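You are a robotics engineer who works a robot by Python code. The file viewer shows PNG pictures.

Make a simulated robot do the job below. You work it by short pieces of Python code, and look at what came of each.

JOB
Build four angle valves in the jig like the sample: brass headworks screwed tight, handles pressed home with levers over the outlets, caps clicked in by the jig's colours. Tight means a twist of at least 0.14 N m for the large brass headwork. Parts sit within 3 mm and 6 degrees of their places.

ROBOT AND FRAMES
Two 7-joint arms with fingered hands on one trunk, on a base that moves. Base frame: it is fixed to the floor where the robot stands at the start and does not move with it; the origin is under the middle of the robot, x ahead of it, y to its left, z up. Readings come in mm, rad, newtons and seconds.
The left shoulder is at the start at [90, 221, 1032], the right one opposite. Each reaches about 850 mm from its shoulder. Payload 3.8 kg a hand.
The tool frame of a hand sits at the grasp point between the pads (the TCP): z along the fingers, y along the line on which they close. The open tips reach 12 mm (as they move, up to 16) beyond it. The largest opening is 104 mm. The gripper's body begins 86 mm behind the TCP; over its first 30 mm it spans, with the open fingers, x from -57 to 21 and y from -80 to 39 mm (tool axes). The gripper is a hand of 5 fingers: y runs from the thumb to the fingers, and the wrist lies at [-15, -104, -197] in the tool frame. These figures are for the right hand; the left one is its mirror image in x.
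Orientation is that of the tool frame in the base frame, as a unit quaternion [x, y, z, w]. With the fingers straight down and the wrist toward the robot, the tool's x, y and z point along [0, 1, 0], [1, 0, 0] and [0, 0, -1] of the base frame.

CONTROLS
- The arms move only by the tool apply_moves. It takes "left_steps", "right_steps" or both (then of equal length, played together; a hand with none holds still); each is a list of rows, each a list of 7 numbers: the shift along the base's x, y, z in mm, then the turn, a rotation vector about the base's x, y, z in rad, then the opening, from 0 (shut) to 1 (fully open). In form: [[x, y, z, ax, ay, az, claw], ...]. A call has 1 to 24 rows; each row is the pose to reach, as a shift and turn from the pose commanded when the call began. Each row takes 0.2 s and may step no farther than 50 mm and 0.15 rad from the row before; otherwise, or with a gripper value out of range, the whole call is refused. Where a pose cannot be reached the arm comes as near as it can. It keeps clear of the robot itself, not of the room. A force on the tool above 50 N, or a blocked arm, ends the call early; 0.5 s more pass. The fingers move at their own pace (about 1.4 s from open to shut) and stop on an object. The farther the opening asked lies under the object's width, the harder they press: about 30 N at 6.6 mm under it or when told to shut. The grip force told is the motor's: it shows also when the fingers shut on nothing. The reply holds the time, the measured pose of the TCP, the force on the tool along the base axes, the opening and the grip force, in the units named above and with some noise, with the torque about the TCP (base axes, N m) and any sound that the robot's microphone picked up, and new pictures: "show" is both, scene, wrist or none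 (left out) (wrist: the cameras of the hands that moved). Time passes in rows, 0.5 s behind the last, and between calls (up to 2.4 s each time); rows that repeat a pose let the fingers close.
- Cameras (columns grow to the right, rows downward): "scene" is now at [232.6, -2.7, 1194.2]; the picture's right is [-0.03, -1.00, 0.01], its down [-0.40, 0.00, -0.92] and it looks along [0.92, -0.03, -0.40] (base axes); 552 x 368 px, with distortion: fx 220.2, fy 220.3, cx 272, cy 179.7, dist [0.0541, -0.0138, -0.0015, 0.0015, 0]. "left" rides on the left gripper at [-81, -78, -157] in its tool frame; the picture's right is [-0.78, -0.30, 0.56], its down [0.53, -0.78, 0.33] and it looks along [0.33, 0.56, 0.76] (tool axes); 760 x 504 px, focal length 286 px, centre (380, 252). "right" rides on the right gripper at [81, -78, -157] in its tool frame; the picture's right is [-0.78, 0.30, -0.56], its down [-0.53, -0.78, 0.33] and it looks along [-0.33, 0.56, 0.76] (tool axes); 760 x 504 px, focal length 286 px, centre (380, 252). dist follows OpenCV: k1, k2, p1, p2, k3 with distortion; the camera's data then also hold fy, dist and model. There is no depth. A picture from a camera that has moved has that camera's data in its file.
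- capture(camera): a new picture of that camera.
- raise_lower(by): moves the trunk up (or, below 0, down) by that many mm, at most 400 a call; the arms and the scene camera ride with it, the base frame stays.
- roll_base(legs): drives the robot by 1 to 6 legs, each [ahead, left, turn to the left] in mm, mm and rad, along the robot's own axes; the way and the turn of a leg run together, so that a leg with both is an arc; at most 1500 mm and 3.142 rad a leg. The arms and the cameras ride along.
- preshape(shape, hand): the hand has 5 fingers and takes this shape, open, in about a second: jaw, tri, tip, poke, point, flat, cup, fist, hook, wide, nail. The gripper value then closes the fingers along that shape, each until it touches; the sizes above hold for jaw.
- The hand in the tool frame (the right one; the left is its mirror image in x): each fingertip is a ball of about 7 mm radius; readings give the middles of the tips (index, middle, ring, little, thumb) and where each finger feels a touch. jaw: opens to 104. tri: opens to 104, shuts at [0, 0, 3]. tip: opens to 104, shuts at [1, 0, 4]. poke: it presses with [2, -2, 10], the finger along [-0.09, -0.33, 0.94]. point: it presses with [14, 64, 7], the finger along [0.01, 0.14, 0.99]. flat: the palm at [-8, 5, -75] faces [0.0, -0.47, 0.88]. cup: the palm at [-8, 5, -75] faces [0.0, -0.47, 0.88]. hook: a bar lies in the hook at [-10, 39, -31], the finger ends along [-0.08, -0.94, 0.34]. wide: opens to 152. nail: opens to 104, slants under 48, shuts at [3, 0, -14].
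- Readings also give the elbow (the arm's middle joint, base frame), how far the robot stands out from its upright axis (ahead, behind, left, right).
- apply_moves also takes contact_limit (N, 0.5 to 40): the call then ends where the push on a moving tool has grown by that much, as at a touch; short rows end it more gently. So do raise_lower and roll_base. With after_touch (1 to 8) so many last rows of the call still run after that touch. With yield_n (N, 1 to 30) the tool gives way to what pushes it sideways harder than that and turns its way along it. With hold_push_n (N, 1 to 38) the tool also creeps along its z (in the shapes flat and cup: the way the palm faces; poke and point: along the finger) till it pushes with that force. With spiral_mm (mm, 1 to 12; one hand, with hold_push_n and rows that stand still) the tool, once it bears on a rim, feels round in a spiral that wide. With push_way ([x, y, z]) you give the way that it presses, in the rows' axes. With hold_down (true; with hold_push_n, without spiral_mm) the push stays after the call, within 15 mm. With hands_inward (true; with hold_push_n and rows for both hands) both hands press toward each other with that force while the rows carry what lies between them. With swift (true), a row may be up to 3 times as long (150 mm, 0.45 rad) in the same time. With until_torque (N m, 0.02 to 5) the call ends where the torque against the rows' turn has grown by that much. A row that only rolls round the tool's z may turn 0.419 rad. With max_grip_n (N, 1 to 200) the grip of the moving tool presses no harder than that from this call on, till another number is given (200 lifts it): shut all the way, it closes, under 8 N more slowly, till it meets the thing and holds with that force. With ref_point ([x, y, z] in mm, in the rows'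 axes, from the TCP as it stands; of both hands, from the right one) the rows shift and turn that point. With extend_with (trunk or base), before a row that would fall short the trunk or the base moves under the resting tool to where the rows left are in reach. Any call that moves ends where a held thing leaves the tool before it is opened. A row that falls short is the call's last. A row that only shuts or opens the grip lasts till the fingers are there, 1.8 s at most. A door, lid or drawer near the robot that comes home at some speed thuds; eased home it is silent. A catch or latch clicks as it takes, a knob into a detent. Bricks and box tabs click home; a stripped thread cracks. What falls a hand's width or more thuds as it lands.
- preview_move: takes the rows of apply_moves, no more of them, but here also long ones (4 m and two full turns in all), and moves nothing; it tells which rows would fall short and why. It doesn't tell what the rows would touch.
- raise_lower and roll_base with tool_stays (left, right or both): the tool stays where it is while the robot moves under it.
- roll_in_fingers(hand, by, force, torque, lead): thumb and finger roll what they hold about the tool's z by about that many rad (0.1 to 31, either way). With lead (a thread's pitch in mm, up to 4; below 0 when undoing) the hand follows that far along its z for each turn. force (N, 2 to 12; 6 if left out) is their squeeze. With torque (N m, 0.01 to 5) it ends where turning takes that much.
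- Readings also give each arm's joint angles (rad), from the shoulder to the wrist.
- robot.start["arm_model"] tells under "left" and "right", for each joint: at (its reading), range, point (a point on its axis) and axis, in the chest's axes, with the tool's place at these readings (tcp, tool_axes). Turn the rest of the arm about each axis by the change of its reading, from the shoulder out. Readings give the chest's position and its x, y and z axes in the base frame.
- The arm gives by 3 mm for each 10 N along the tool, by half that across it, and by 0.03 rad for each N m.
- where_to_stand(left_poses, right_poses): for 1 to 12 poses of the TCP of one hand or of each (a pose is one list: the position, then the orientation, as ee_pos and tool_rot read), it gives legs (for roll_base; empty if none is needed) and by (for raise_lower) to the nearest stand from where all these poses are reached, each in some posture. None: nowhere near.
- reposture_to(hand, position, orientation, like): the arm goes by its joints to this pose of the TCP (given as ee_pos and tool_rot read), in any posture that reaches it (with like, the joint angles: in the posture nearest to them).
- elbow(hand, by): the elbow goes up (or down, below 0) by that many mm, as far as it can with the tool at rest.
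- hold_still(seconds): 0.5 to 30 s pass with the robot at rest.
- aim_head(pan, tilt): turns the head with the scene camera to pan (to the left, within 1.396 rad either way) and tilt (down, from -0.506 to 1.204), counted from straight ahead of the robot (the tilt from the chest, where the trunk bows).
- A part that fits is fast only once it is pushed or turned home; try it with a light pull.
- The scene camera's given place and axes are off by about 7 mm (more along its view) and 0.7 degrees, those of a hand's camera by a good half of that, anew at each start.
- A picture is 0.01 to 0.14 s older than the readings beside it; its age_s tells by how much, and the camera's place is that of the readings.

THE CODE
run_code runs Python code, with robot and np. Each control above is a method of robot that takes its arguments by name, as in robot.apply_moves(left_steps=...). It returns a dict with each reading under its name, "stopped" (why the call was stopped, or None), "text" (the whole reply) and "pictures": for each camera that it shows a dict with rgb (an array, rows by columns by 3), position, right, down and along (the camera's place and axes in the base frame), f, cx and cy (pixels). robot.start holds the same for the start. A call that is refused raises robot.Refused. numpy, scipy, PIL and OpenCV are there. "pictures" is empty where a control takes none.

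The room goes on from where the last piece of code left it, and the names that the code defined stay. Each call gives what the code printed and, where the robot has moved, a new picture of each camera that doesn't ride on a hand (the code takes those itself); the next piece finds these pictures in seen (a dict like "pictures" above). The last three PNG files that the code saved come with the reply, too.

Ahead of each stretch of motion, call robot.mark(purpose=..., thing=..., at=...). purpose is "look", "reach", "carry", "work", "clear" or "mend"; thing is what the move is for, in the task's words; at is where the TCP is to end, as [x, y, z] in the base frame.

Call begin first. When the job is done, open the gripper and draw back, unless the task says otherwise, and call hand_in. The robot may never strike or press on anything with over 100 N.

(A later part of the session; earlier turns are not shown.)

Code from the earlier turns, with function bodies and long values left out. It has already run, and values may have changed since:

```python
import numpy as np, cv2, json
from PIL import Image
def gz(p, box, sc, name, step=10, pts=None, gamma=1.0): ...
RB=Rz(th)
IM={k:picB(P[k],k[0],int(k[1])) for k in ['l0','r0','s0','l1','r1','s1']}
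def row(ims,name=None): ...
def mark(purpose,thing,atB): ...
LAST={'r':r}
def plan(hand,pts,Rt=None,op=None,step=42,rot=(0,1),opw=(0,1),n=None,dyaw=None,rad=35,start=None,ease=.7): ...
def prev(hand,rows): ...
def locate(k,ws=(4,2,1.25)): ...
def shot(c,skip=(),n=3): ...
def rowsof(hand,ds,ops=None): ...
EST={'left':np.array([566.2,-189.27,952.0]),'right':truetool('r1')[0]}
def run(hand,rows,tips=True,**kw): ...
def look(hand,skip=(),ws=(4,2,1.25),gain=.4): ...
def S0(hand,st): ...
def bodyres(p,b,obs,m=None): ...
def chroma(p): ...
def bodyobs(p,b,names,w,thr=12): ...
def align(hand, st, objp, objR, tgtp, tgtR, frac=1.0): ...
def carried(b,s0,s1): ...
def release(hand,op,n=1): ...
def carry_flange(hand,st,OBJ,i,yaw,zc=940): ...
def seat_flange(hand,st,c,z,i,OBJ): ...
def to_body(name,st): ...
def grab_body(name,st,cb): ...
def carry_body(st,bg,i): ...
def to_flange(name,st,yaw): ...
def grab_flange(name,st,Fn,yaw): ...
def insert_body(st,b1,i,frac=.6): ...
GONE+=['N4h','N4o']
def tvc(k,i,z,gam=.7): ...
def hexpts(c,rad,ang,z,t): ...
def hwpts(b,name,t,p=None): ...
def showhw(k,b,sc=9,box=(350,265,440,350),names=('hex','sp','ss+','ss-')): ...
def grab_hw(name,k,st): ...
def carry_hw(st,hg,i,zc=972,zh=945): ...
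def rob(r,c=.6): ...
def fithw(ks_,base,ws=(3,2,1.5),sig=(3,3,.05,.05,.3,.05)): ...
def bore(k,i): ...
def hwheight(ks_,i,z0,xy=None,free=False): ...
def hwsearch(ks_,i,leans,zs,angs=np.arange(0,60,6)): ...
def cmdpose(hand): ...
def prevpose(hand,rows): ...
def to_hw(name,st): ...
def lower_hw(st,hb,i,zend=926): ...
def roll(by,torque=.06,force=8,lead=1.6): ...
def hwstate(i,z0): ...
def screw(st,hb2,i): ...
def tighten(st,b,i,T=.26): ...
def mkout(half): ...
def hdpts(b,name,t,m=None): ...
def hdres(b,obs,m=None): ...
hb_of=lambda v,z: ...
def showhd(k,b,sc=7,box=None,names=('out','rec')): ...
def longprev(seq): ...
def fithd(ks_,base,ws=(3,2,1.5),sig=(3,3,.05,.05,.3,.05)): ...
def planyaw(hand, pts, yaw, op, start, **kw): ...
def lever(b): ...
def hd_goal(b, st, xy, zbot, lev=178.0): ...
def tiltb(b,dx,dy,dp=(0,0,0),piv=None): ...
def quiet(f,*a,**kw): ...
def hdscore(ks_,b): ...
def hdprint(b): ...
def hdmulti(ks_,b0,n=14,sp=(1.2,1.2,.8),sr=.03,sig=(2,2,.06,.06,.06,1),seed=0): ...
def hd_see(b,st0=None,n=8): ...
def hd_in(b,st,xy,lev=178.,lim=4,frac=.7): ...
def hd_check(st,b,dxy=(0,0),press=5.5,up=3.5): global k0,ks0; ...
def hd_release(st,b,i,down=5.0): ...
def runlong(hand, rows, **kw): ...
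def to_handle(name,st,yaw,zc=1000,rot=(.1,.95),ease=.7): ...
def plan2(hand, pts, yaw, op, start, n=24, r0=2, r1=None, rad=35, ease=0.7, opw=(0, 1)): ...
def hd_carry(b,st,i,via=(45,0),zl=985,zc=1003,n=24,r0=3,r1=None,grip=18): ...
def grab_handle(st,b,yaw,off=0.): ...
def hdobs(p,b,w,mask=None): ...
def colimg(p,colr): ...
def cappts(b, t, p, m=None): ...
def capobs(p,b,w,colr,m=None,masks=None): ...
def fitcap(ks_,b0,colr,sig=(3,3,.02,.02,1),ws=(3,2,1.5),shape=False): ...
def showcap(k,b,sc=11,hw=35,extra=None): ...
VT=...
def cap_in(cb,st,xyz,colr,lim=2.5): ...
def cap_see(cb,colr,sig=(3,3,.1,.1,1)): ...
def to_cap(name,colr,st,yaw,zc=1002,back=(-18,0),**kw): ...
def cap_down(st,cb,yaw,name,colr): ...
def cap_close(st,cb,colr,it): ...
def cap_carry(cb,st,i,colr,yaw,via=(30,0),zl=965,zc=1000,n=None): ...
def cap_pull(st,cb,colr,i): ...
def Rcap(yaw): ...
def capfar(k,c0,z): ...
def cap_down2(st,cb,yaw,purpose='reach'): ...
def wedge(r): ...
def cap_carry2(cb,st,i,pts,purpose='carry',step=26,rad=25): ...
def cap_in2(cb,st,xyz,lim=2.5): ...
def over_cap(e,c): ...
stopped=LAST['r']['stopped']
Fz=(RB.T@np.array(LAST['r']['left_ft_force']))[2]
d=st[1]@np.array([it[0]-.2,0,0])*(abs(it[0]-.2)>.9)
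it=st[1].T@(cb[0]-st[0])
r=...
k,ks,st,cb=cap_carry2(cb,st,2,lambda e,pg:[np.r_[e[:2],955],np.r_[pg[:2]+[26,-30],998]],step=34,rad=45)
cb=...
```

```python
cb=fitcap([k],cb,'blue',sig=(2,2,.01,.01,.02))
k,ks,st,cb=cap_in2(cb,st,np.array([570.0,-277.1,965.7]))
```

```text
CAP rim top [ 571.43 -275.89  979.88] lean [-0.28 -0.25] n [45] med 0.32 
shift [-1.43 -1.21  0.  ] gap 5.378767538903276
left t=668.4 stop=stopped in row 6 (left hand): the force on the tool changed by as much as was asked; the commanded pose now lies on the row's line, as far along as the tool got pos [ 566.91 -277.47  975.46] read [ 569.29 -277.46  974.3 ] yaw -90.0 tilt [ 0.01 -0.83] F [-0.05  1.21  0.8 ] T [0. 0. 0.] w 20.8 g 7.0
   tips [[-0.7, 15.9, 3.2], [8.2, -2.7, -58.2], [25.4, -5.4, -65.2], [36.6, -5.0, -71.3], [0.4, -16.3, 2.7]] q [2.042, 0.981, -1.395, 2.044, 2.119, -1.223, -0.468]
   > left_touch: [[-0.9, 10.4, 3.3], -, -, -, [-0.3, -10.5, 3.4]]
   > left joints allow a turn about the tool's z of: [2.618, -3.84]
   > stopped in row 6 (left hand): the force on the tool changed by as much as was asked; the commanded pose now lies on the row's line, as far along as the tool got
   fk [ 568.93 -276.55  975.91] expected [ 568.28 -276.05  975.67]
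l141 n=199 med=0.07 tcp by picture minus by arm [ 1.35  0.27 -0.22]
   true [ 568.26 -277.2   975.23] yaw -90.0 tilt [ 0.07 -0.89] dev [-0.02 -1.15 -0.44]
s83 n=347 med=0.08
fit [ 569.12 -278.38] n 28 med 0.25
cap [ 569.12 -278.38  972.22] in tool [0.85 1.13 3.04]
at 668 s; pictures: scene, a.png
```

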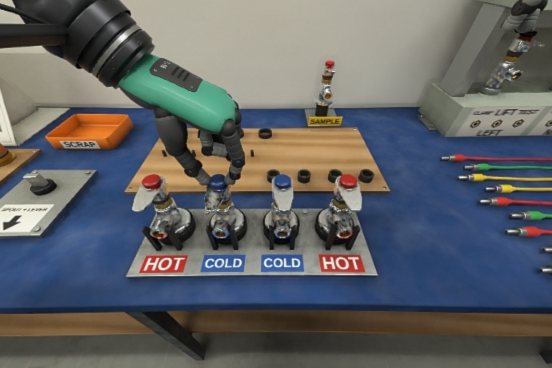

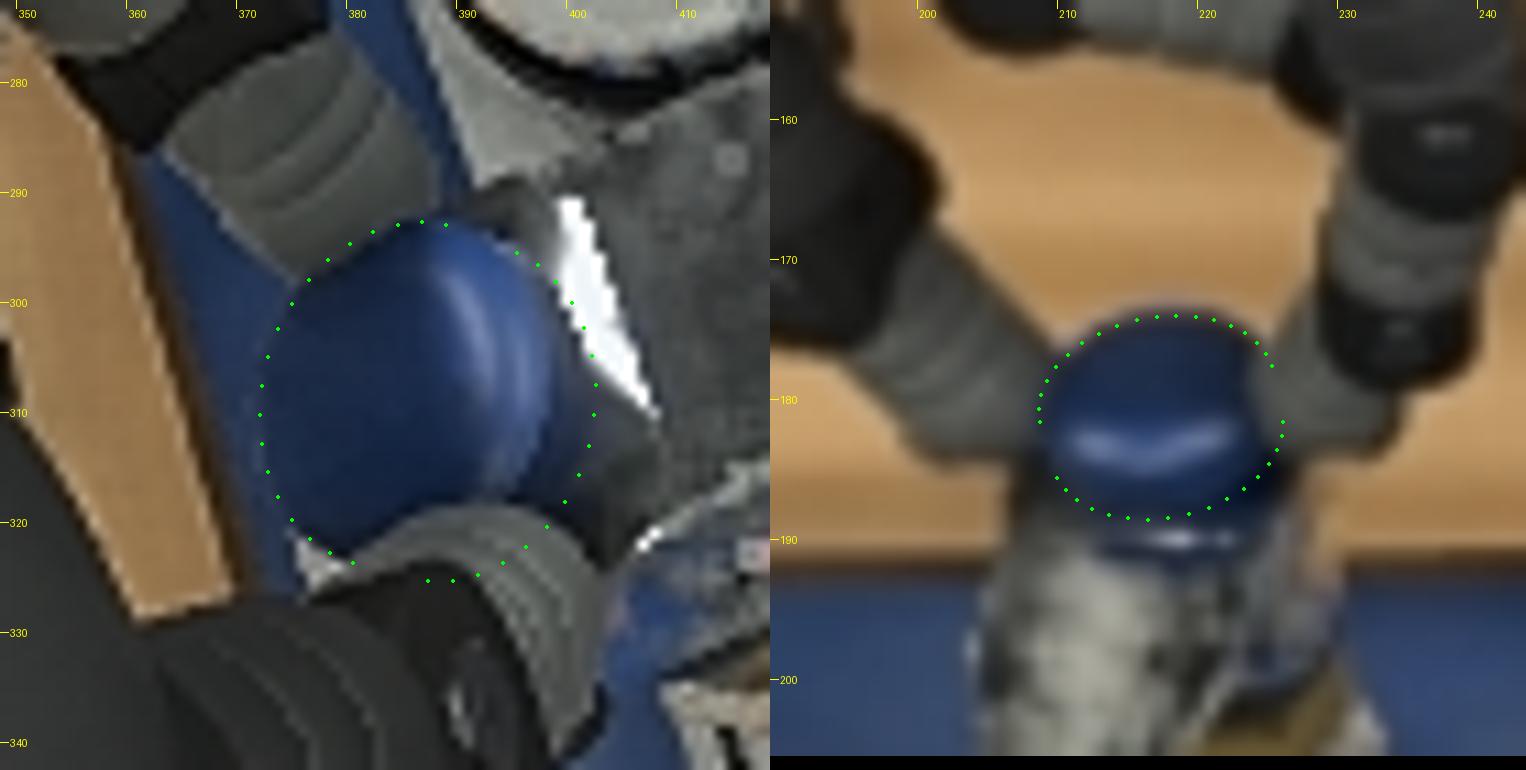

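```python
mark('work','blue cap',st[0]-[0,0,1.5])
r=run('left',rowsof('left',[[.6,.8,-z] for z in (1.2,2.4,3.6,4.8,4.8,4.8)]),contact_limit=12,max_grip_n=8)
k,st=look('left'); ks=shot('scene'); locate(ks)
cb=capfar(k,cb[0]+[.6,.8,0],971.0); print('cap',cb[0],'in tool',st[1].T@(cb[0]-st[0]))
row([showcap(k,cb),showcap(ks,cb,14,27)],'a.png')
```

```text
left t=669.8 stop=None pos [ 568.64 -277.9   975.56] read [ 569.28 -276.16  974.7 ] yaw -90.0 tilt [ 0.16 -1.18] F [0.3 0.2 9.5] T [-0.03 -0.03  0.  ] w 19.9 g 7.9
   tips [[-1.0, 15.9, 3.7], [8.2, -2.7, -58.2], [25.0, -4.4, -65.4], [36.6, -5.0, -71.3], [1.7, -14.9, 2.9]] q [2.035, 0.986, -1.393, 2.047, 2.117, -1.218, -0.475]
   > left_mean force: [-0.07, -0.08, 9.27]
   > left_touch: [[-1.0, 12.4, 6.6], -, -, -, [1.1, -11.7, 4.8]]
   > right_mean force: [0.18, -0.07, -0.23]
   > left joints allow a turn about the tool's z of: [2.618, -3.84]
   fk [ 568.82 -276.89  974.95] expected [ 568.87 -275.71  970.7 ]
l142 n=203 med=0.07 tcp by picture minus by arm [-0.34  1.43 -1.09]
   true [ 568.3  -276.47  974.48] yaw -90.1 tilt [ 0.25 -1.13] dev [-0.57 -0.76  3.78]
s84 n=367 med=0.09
fit [ 569.68 -277.8 ] n 28 med 0.20
cap [ 569.68 -277.8   971.  ] in tool [1.37 1.26 3.51]
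at 670 s; pictures: scene, a.png
```

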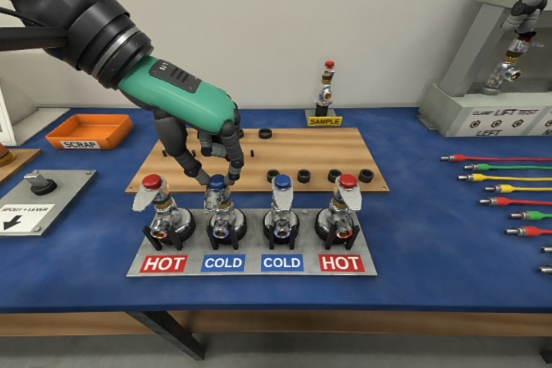

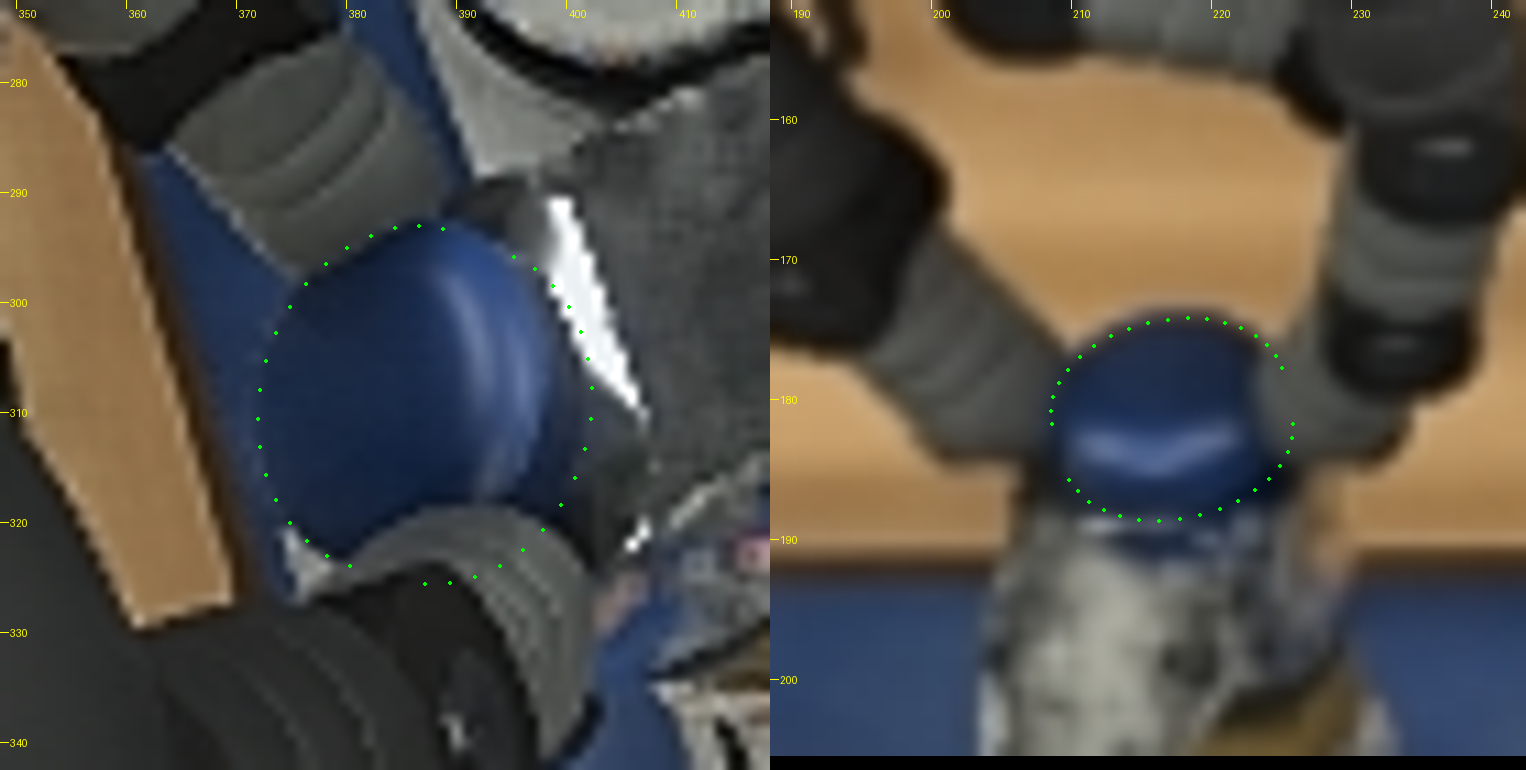

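```python
e=np.r_[st[0][:2],970.8]; EST['left']=e.copy()
r=over_cap(e,np.array([569.9,-277.5]))
k,st=look('left',gain=.6); ks=shot('scene'); locate(ks)
cb=(np.array([569.9,-277.5,971.3]),np.eye(3))
T=np.array(r['left_fingertips'])[[0,4]]; tp=st[0]+T@st[1].T; print('tips',tp)
row([showcap(k,cb),showcap(ks,cb,14,27)],'a.png')
```

```text
left t=673.1 stop=None pos [ 569.83 -271.06  986.01] read [ 572.24 -270.67  986.1 ] yaw -90.1 tilt [-0.05 -0.92] F [ 0.37  0.93 -0.3 ] T [-0.06  0.02 -0.04] w 0.0 g 7.8
   tips [[-1.9, 4.3, 4.1], [9.0, -3.3, -46.3], [24.4, -7.4, -55.7], [36.3, -7.9, -62.6], [0.3, -6.7, 3.2]] q [2.047, 0.983, -1.372, 2.023, 2.138, -1.255, -0.476]
   > left joints allow a turn about the tool's z of: [2.443, -3.84]
   fk [ 570.64 -271.88  985.41] expected [ 570.3 -272.   987.5]
l143 n=213 med=0.08 tcp by picture minus by arm [ 0.49 -0.26  0.19]
   true [ 570.32 -271.32  986.2 ] yaw -90.1 tilt [ 0.1  -0.96] dev [ 0.02  0.68 -1.3 ]
s85 n=344 med=0.09
tips [[ 568.42 -275.68  982.17]
 [ 570.63 -264.67  982.89]]
at 673 s; pictures: scene, a.png
```

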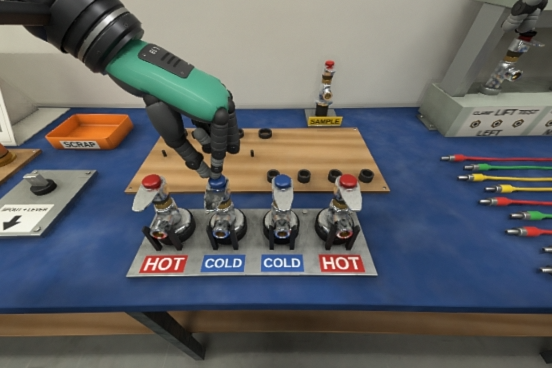

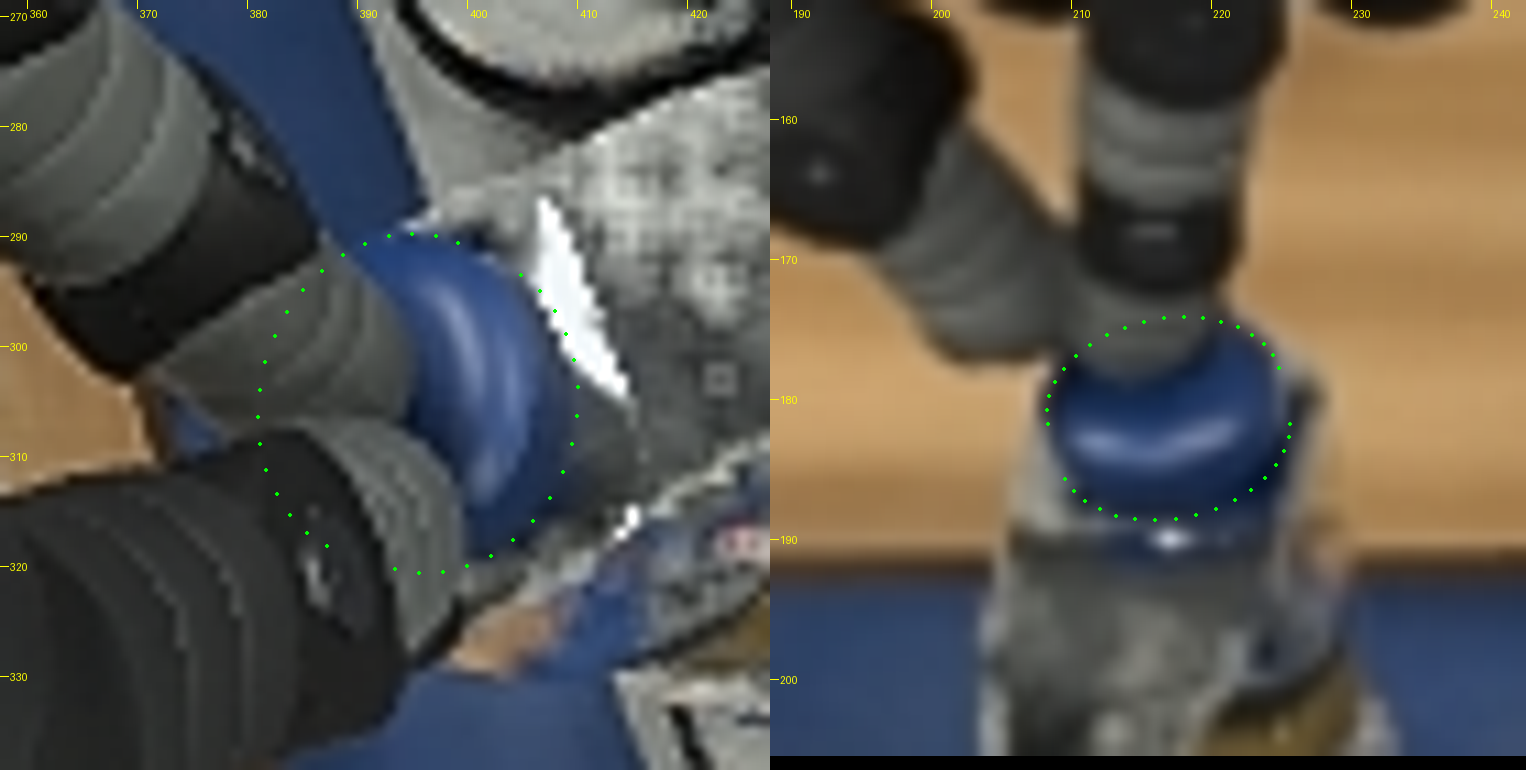

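```python
mark('work','blue cap',st[0]-[0,0,4])
r=run('left',rowsof('left',[[1.0,-1.5,-z] for z in (2,4,6,7.5,9,9)]),contact_limit=13)
k,st=look('left'); ks=shot('scene'); locate(ks)
cb=(np.array([569.9,-277.5,970.8]),np.eye(3))
row([showcap(k,cb),showcap(ks,cb,14,27)],'a.png')
```

```text
left t=674.9 stop=stopped in row 6 (left hand): the force on the tool changed by as much as was asked; the commanded pose now lies on the row's line, as far along as the tool got pos [ 573.3  -275.    984.66] read [ 574.5  -275.24  984.2 ] yaw -90.0 tilt [ 0.09 -1.31] F [-0.82  1.19  1.6 ] T [ 0.01  0.04 -0.01] w 0.0 g 7.6
   tips [[-2.1, 1.7, 4.0], [8.6, -2.2, -58.5], [25.1, -5.2, -66.4], [36.4, -5.9, -70.6], [1.0, -7.7, 2.8]] q [2.035, 0.976, -1.368, 2.019, 2.131, -1.244, -0.478]
   > left joints allow a turn about the tool's z of: [2.618, -3.84]
   > heard: snap
   > stopped in row 6 (left hand): the force on the tool changed by as much as was asked; the commanded pose now lies on the row's line, as far along as the tool got
   fk [ 572.74 -275.34  983.69] expected [ 571.31 -273.09  984.19]
l144 n=209 med=0.09 tcp by picture minus by arm [-0.61  0.3  -0.56]
   true [ 572.69 -274.7   984.1 ] yaw -90.0 tilt [ 0.1  -1.39] dev [ 1.38 -1.61 -0.09]
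s86 n=350 med=0.07
at 675 s; pictures: scene, a.png
```

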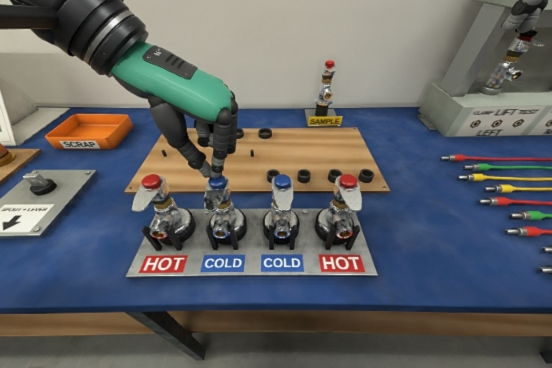

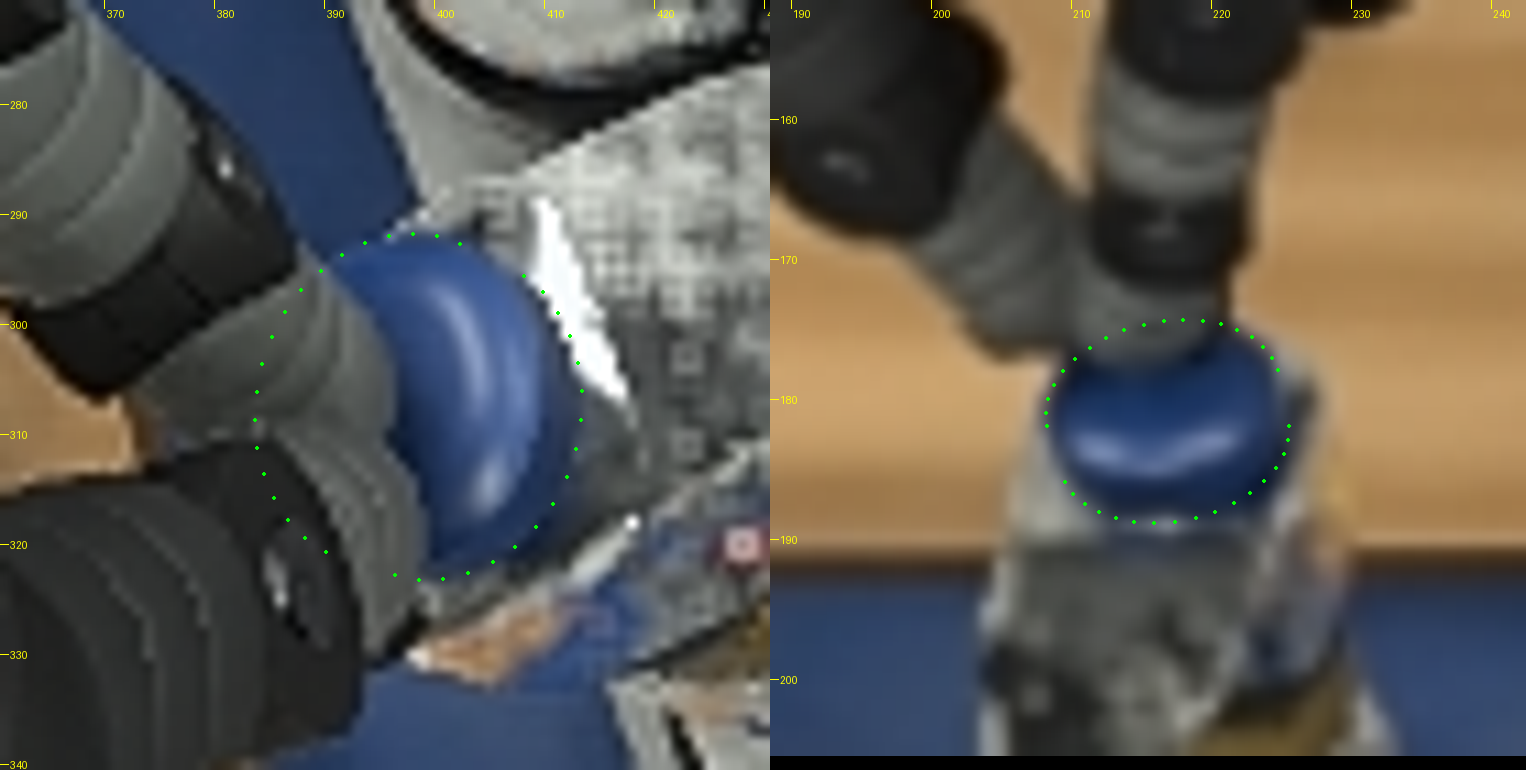

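```python
EST['left']=np.array([572.0,-273.9,983.6]); tg=np.array([569.6,-277.9,974.0]); d=tg-EST['left']; mark('work','blue cap',tg)
ds=[[0,0,2.5],[0,0,2.5],[d[0],d[1],0],[d[0],d[1],d[2]*.6],d]
r=run('left',rowsof('left',ds,[0,.3,.3,.3,.3]),tips=False)
k,st=look('left'); d=np.array([569.6,-277.9,974.0])-st[0]; print('left to go',d)
r=run('left',rowsof('left',[d]*6,[.3,0,0,0,0,0]),max_grip_n=7); wedge(r)
k,st=look('left'); ks=shot('scene'); locate(ks); k0,ks0,s0=k,ks,st
r=run('left',rowsof('left',[[0,0,z] for z in (1.2,2.4,2.4,2.4,2.4)]))
k,st=look('left'); ks=shot('scene'); locate(ks)
row([showcap(k0,cb),showcap(k,cb)],'a.png'); row([showcap(ks0,cb,14,27),showcap(ks,cb,14,27)],'b.png')
```

```text
left t=677.1 stop=None pos [ 570.11 -279.83  975.26] read [ 571.3  -278.91  975.6 ] yaw -90.0 tilt [ 0.09 -1.31] F [-0.35 -0.07 -0.8 ] T [ 0.    0.   -0.03] w 29.8 g 0.0
   > left joints allow a turn about the tool's z of: [2.618, -3.84]
   fk [ 569.62 -279.47  974.16] expected [ 569.6 -277.9  974. ]
l145 n=197 med=0.08 tcp by picture minus by arm [-1.28  1.09  0.22]
   true [ 568.83 -278.75  975.47] yaw -90.0 tilt [ 0.17 -1.29] dev [-0.77 -0.85  1.47]
left to go [ 0.77  0.85 -1.47]
left t=678.8 stop=None pos [ 570.7  -276.77  974.07] read [ 571.8  -276.85  974.1 ] yaw -90.0 tilt [ 0.16 -1.26] F [0.28 0.43 3.1 ] T [ 0.05 -0.03  0.  ] w 20.3 g 7.0
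   tips [[0.1, 15.7, 3.0], [9.7, -2.7, -55.4], [25.4, -8.3, -62.6], [35.7, -6.3, -68.2], [-0.2, -15.9, 2.0]] q [2.016, 0.981, -1.374, 2.04, 2.108, -1.225, -0.471]
   > left_mean force: [0.05, 0.26, 2.06]
   > left_touch: [[-0.6, 12.4, 5.4], -, -, -, [-1.3, -12.3, 6.8]]
   > right_mean force: [0.04, 0.13, 0.11]
   > left joints allow a turn about the tool's z of: [2.618, -3.84]
   fk [ 571.26 -277.11  973.38] expected [ 570.06 -277.39  973.12]
wedge angles (index, thumb) [36.03 53.13] tip gap 31.6
l146 n=196 med=0.06 tcp by picture minus by arm [-0.09 -0.1   0.16]
   true [ 570.61 -276.86  974.24] yaw -90.0 tilt [ 0.19 -1.31] dev [0.55 0.53 1.12]
s87 n=323 med=0.22
left t=679.9 stop=None pos [ 570.47 -277.14  975.78] read [ 572.86 -277.71  975.2 ] yaw -89.9 tilt [ 0.12 -1.23] F [ 0.98 -0.5   0.9 ] T [ 0.01 -0.    0.02] w 17.2 g 7.0
   tips [[-1.1, 14.9, 3.8], [7.6, -2.7, -59.1], [25.0, -5.0, -64.7], [37.5, -5.9, -71.0], [-0.2, -15.1, 2.8]] q [2.018, 0.979, -1.372, 2.039, 2.11, -1.227, -0.471]
   > left_mean force: [0.01, -0.11, 0.4]
   > left_touch: [[-0.9, 10.8, 4.2], -, -, -, [-0.4, -10.6, 4.4]]
   > right_mean force: [0.07, -0.11, -0.19]
   > left joints allow a turn about the tool's z of: [2.618, -3.84]
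   fk [ 571.08 -277.65  974.6 ] expected [ 570.28 -277.18  975.96]
l147 n=202 med=0.07 tcp by picture minus by arm [ 0.42  0.1  -0.72]
   true [ 570.89 -277.04  975.06] yaw -90.0 tilt [ 0.15 -1.27] dev [ 0.61  0.14 -0.91]
s88 n=327 med=0.22
at 680 s; pictures: scene, a.png, b.png
```

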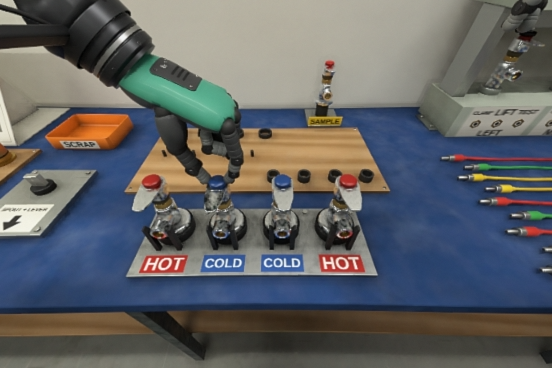

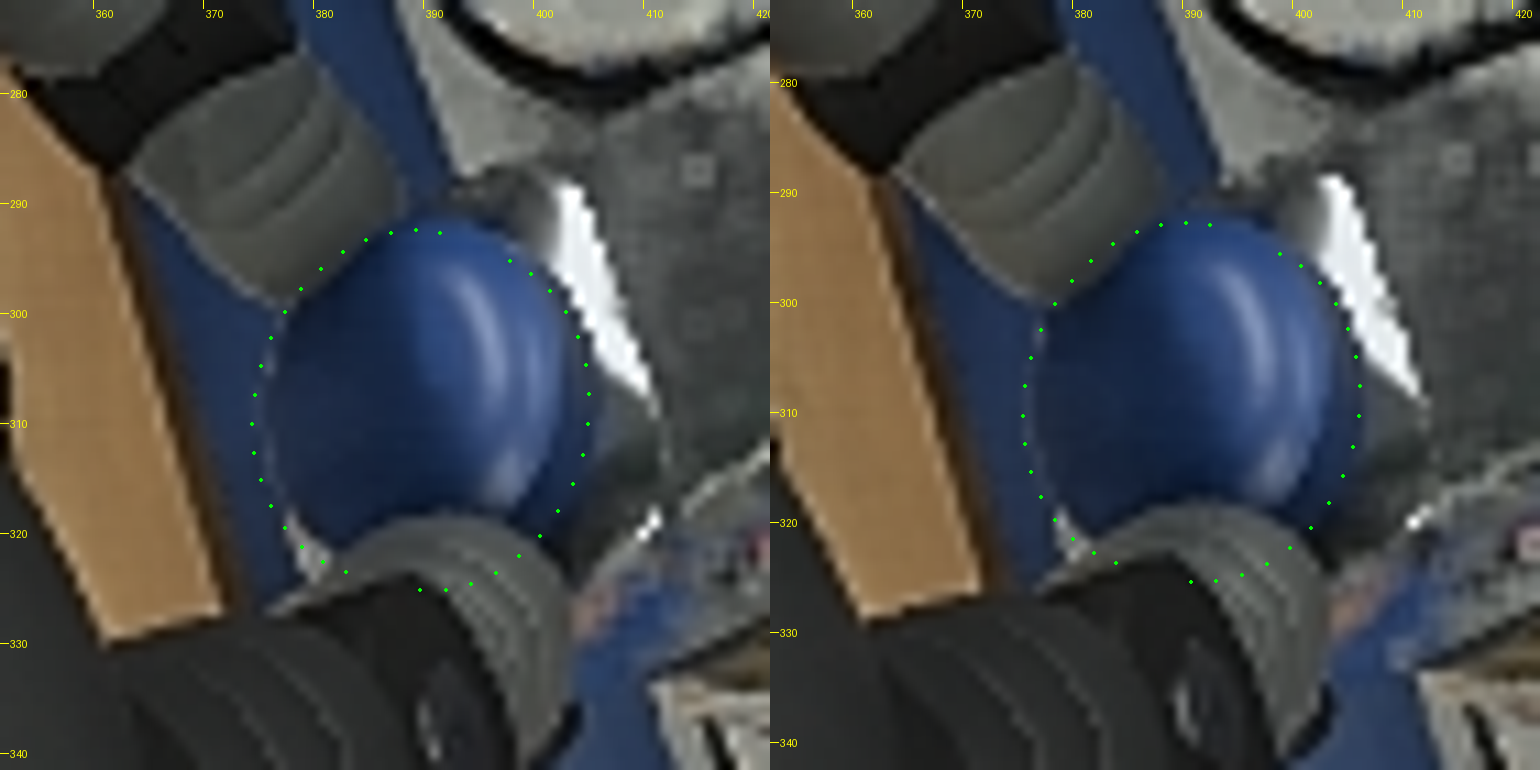

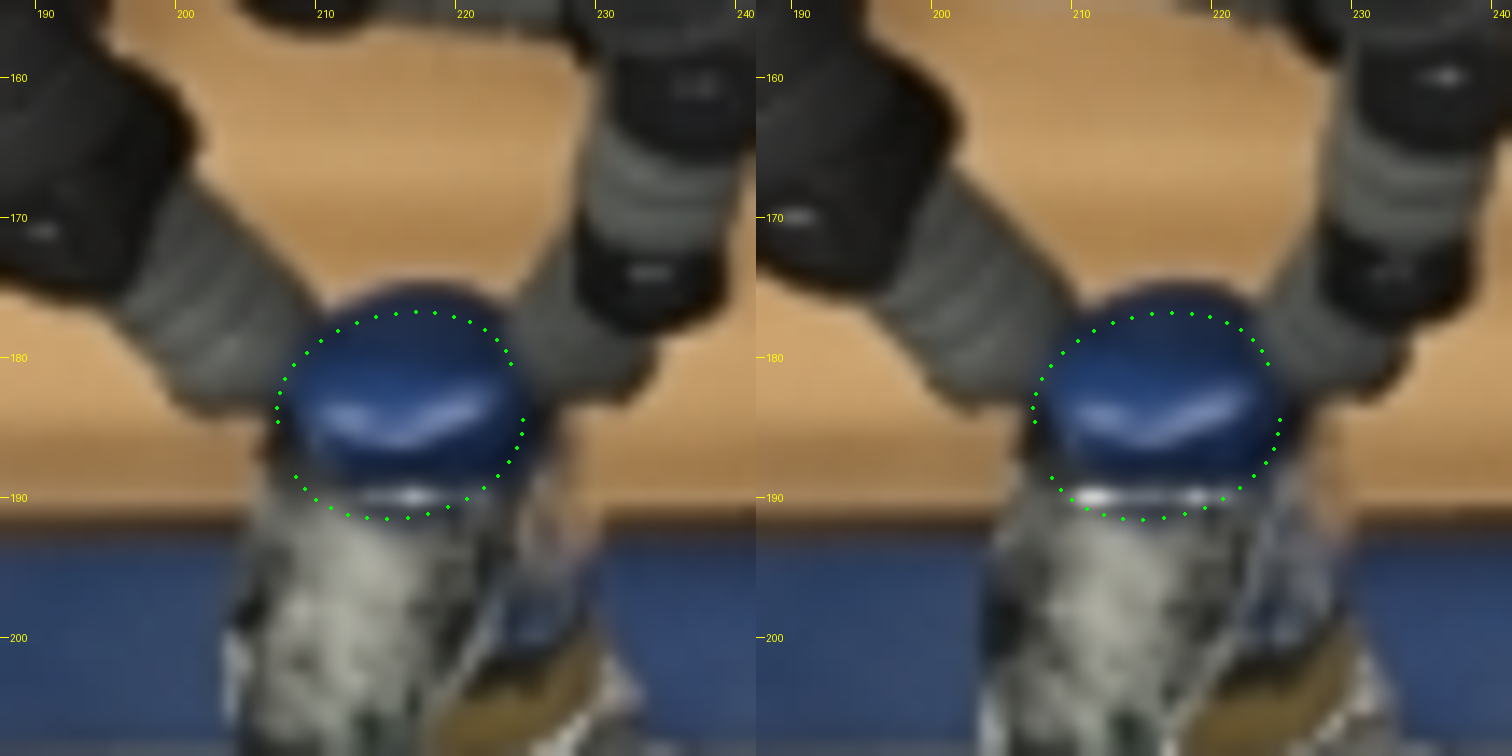

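```python
k0,ks0,s0=k,ks,st
r=run('left',rowsof('left',[[0,0,z] for z in (2,2,2,2)]))
k,st=look('left'); ks=shot('scene')
row([showcap(k0,cb),showcap(k,cb)],'a.png'); row([gz(IM[ks0],(190,155,244,209),14,None),gz(IM[ks],(190,155,244,209),14,None)],'b.png')
```

```text
left t=681.2 stop=None pos [ 570.75 -278.72  977.25] read [ 571.91 -277.11  977.8 ] yaw -90.0 tilt [ 0.17 -1.31] F [ 1.   -0.19  0.  ] T [ 0.01  0.01 -0.05] w 16.8 g 4.8
   tips [[-0.3, 14.1, 2.4], [7.7, -3.5, -58.2], [25.0, -5.0, -64.7], [37.1, -6.3, -70.5], [-0.2, -15.1, 2.8]] q [2.019, 0.976, -1.368, 2.037, 2.112, -1.229, -0.466]
   > left_mean force: [0.05, 0.02, -1.15]
   > left_touch: [[-0.5, 11.3, 5.3], -, -, -, [-0.8, -10.5, 5.8]]
   > right_mean force: [0.05, 0.18, -0.15]
   > left joints allow a turn about the tool's z of: [2.618, -3.84]
   fk [ 570.69 -278.51  976.65] expected [ 570.52 -277.12  977.6 ]
l148 n=201 med=0.08 tcp by picture minus by arm [-0.45  0.66 -0.74]
   true [ 570.3  -278.06  976.51] yaw -90.0 tilt [ 0.16 -1.31] dev [-0.22 -0.94 -1.09]
at 681 s; pictures: scene, a.png, b.png
```

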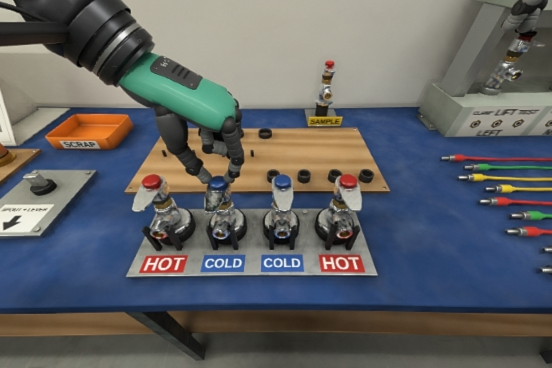

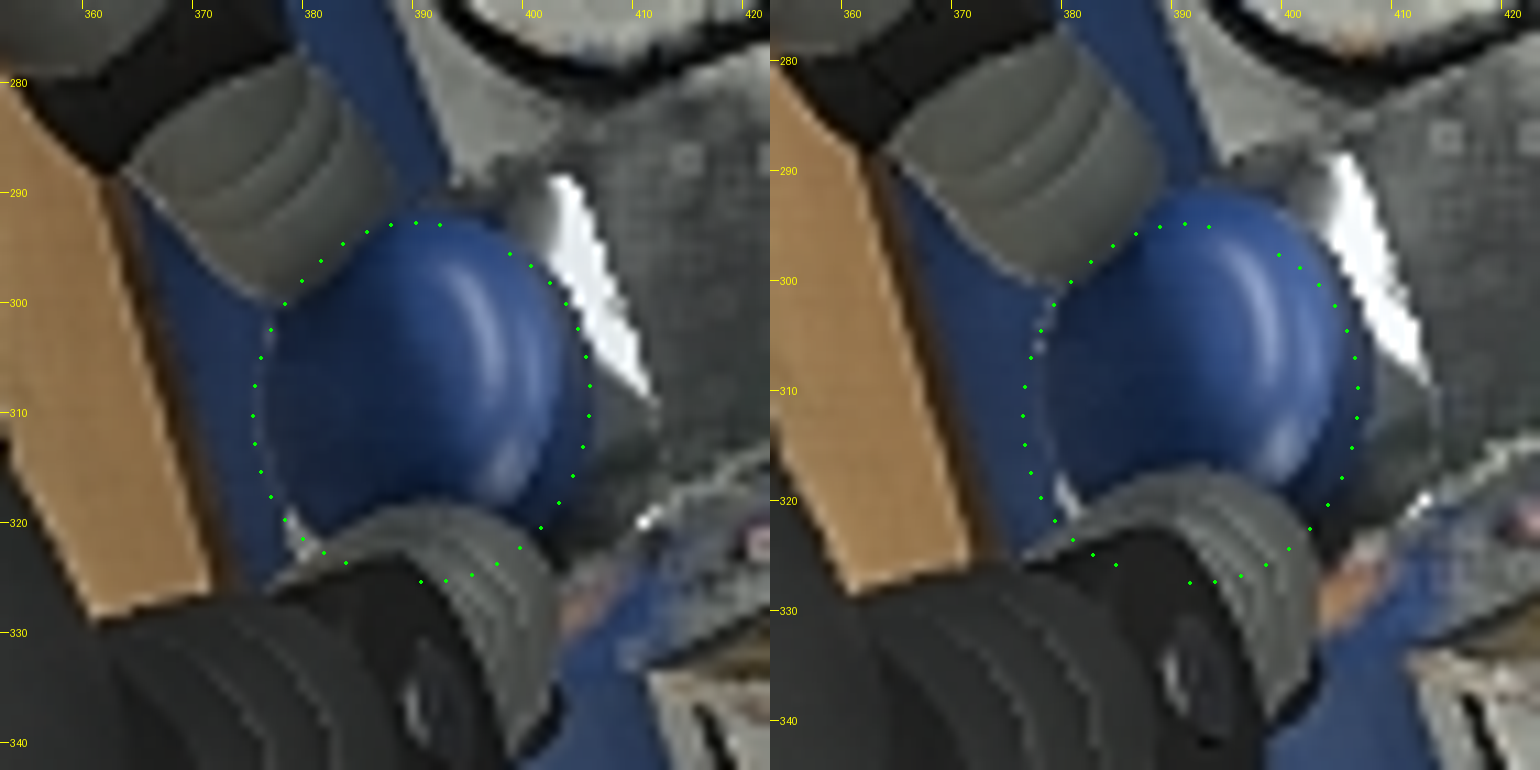

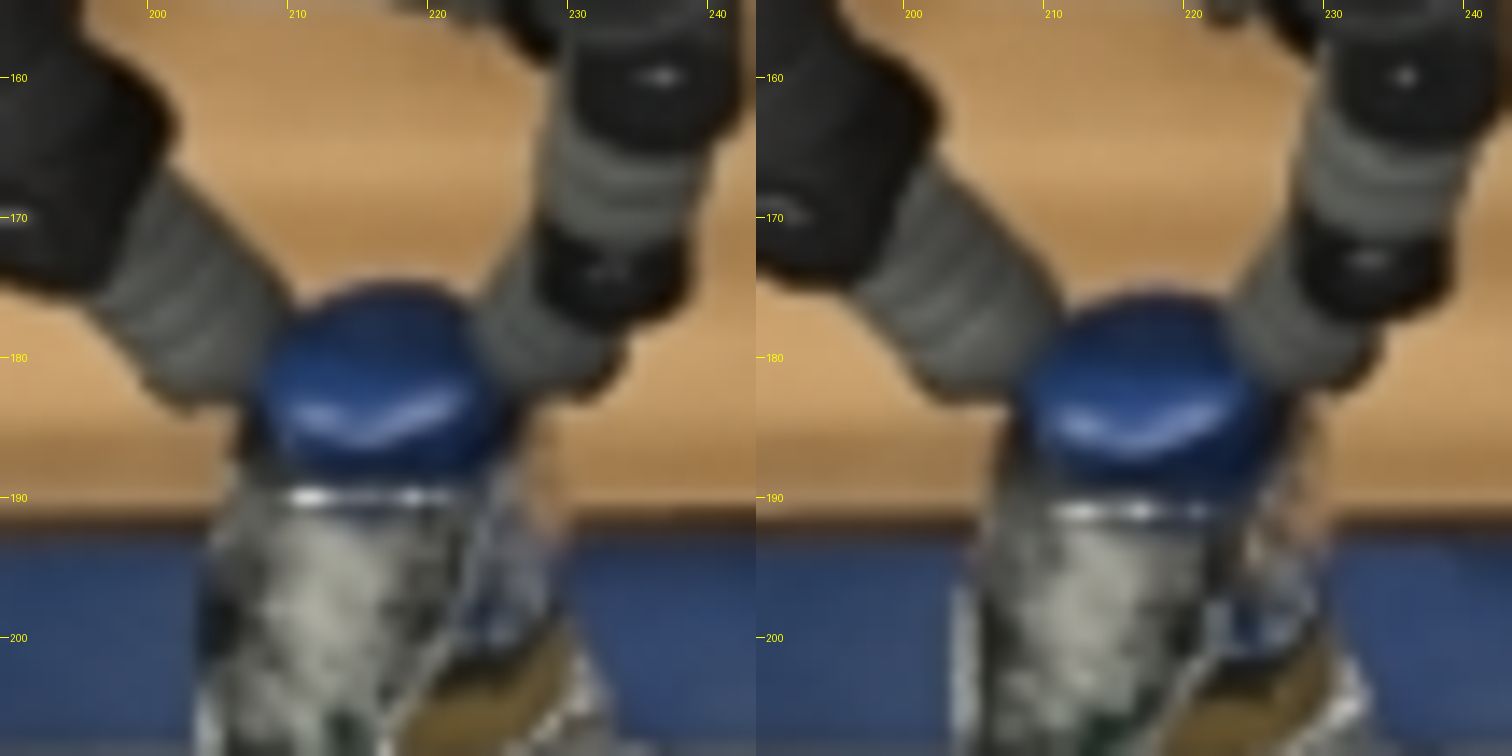

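```python
mark('clear','blue cap',st[0]+[0,1.2,-1.3])
r=run('left',rowsof('left',[[.4,1.2,-1.6]]*3,[0,.36,.36]),tips=False)
tgt=np.array([615,-200,1075.]); mark('clear','blue cap',tgt)
rows=plan('left',[np.r_[EST['left'][:2],1020],tgt],-90,.8,start=S0('left',st),step=30,opw=(.3,1))
assert 'every row' in prev('left',rows)
r=run('left',rows,tips=False)
k,st=look('left'); ks=shot('scene'); locate(ks); kr=shot('right'); locate(kr)
Image.fromarray(IM[k]['rgb']).resize((1520,1008),Image.BICUBIC).save('a.png')
Image.fromarray(IM[ks]['rgb']).crop((110,150,400,290)).resize((1450,700),Image.BICUBIC).save('b.png')
Image.fromarray(IM[kr]['rgb']).crop((0,130,260,420)).resize((910,1015),Image.BICUBIC).save('c.png')
```

```text
left t=683.2 stop=None pos [ 570.4  -277.63  975.89] read [ 571.33 -277.74  975.7 ] yaw -89.9 tilt [ 0.15 -1.21] F [ 0.45  0.04 -0.2 ] T [ 0.02 -0.02  0.02] w 37.5 g 0.0
   > left_mean force: [0.22, -0.1, -0.25]
   > right_mean force: [-0.02, 0.27, 0.26]
   > left joints allow a turn about the tool's z of: [2.618, -3.84]
   fk [ 570.82 -277.43  975.16] expected [ 570.83 -276.3   975.57]
preview: 7 every row is in reach
left fingertips at the last pose, as now bent (base frame): [[656.0, 21.0, 1071.0], [653.0, 52.0, 1122.0], [667.0, 61.0, 1131.0], [678.0, 67.0, 1137.0], [636.0, 70.0, 1072.0]]
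left t=685.1 stop=None pos [ 614.97 -199.68 1073.18] read [ 616.26 -199.77 1073.5 ] yaw -89.9 tilt [ 0.11 -0.17] F [0.26 0.11 0.3 ] T [-0.01  0.    0.01] w 84.4 g 0.0
   > left joints allow a turn about the tool's z of: [1.047, -3.665]
   fk [ 617.74 -200.63 1075.46] expected [ 615. -200. 1075.]
l149 n=266 med=0.11 tcp by picture minus by arm [ 0.39 -1.13 -0.17]
   true [ 615.36 -200.81 1073.01] yaw -90.0 tilt [ 0.07 -0.22] dev [ 0.36 -0.81 -1.99]
s90 n=397 med=0.08
r11 n=208 med=0.07 tcp by picture minus by arm [-0.02  0.75 -0.45]
at 685 s; pictures: scene, a.png, b.png, c.png
```

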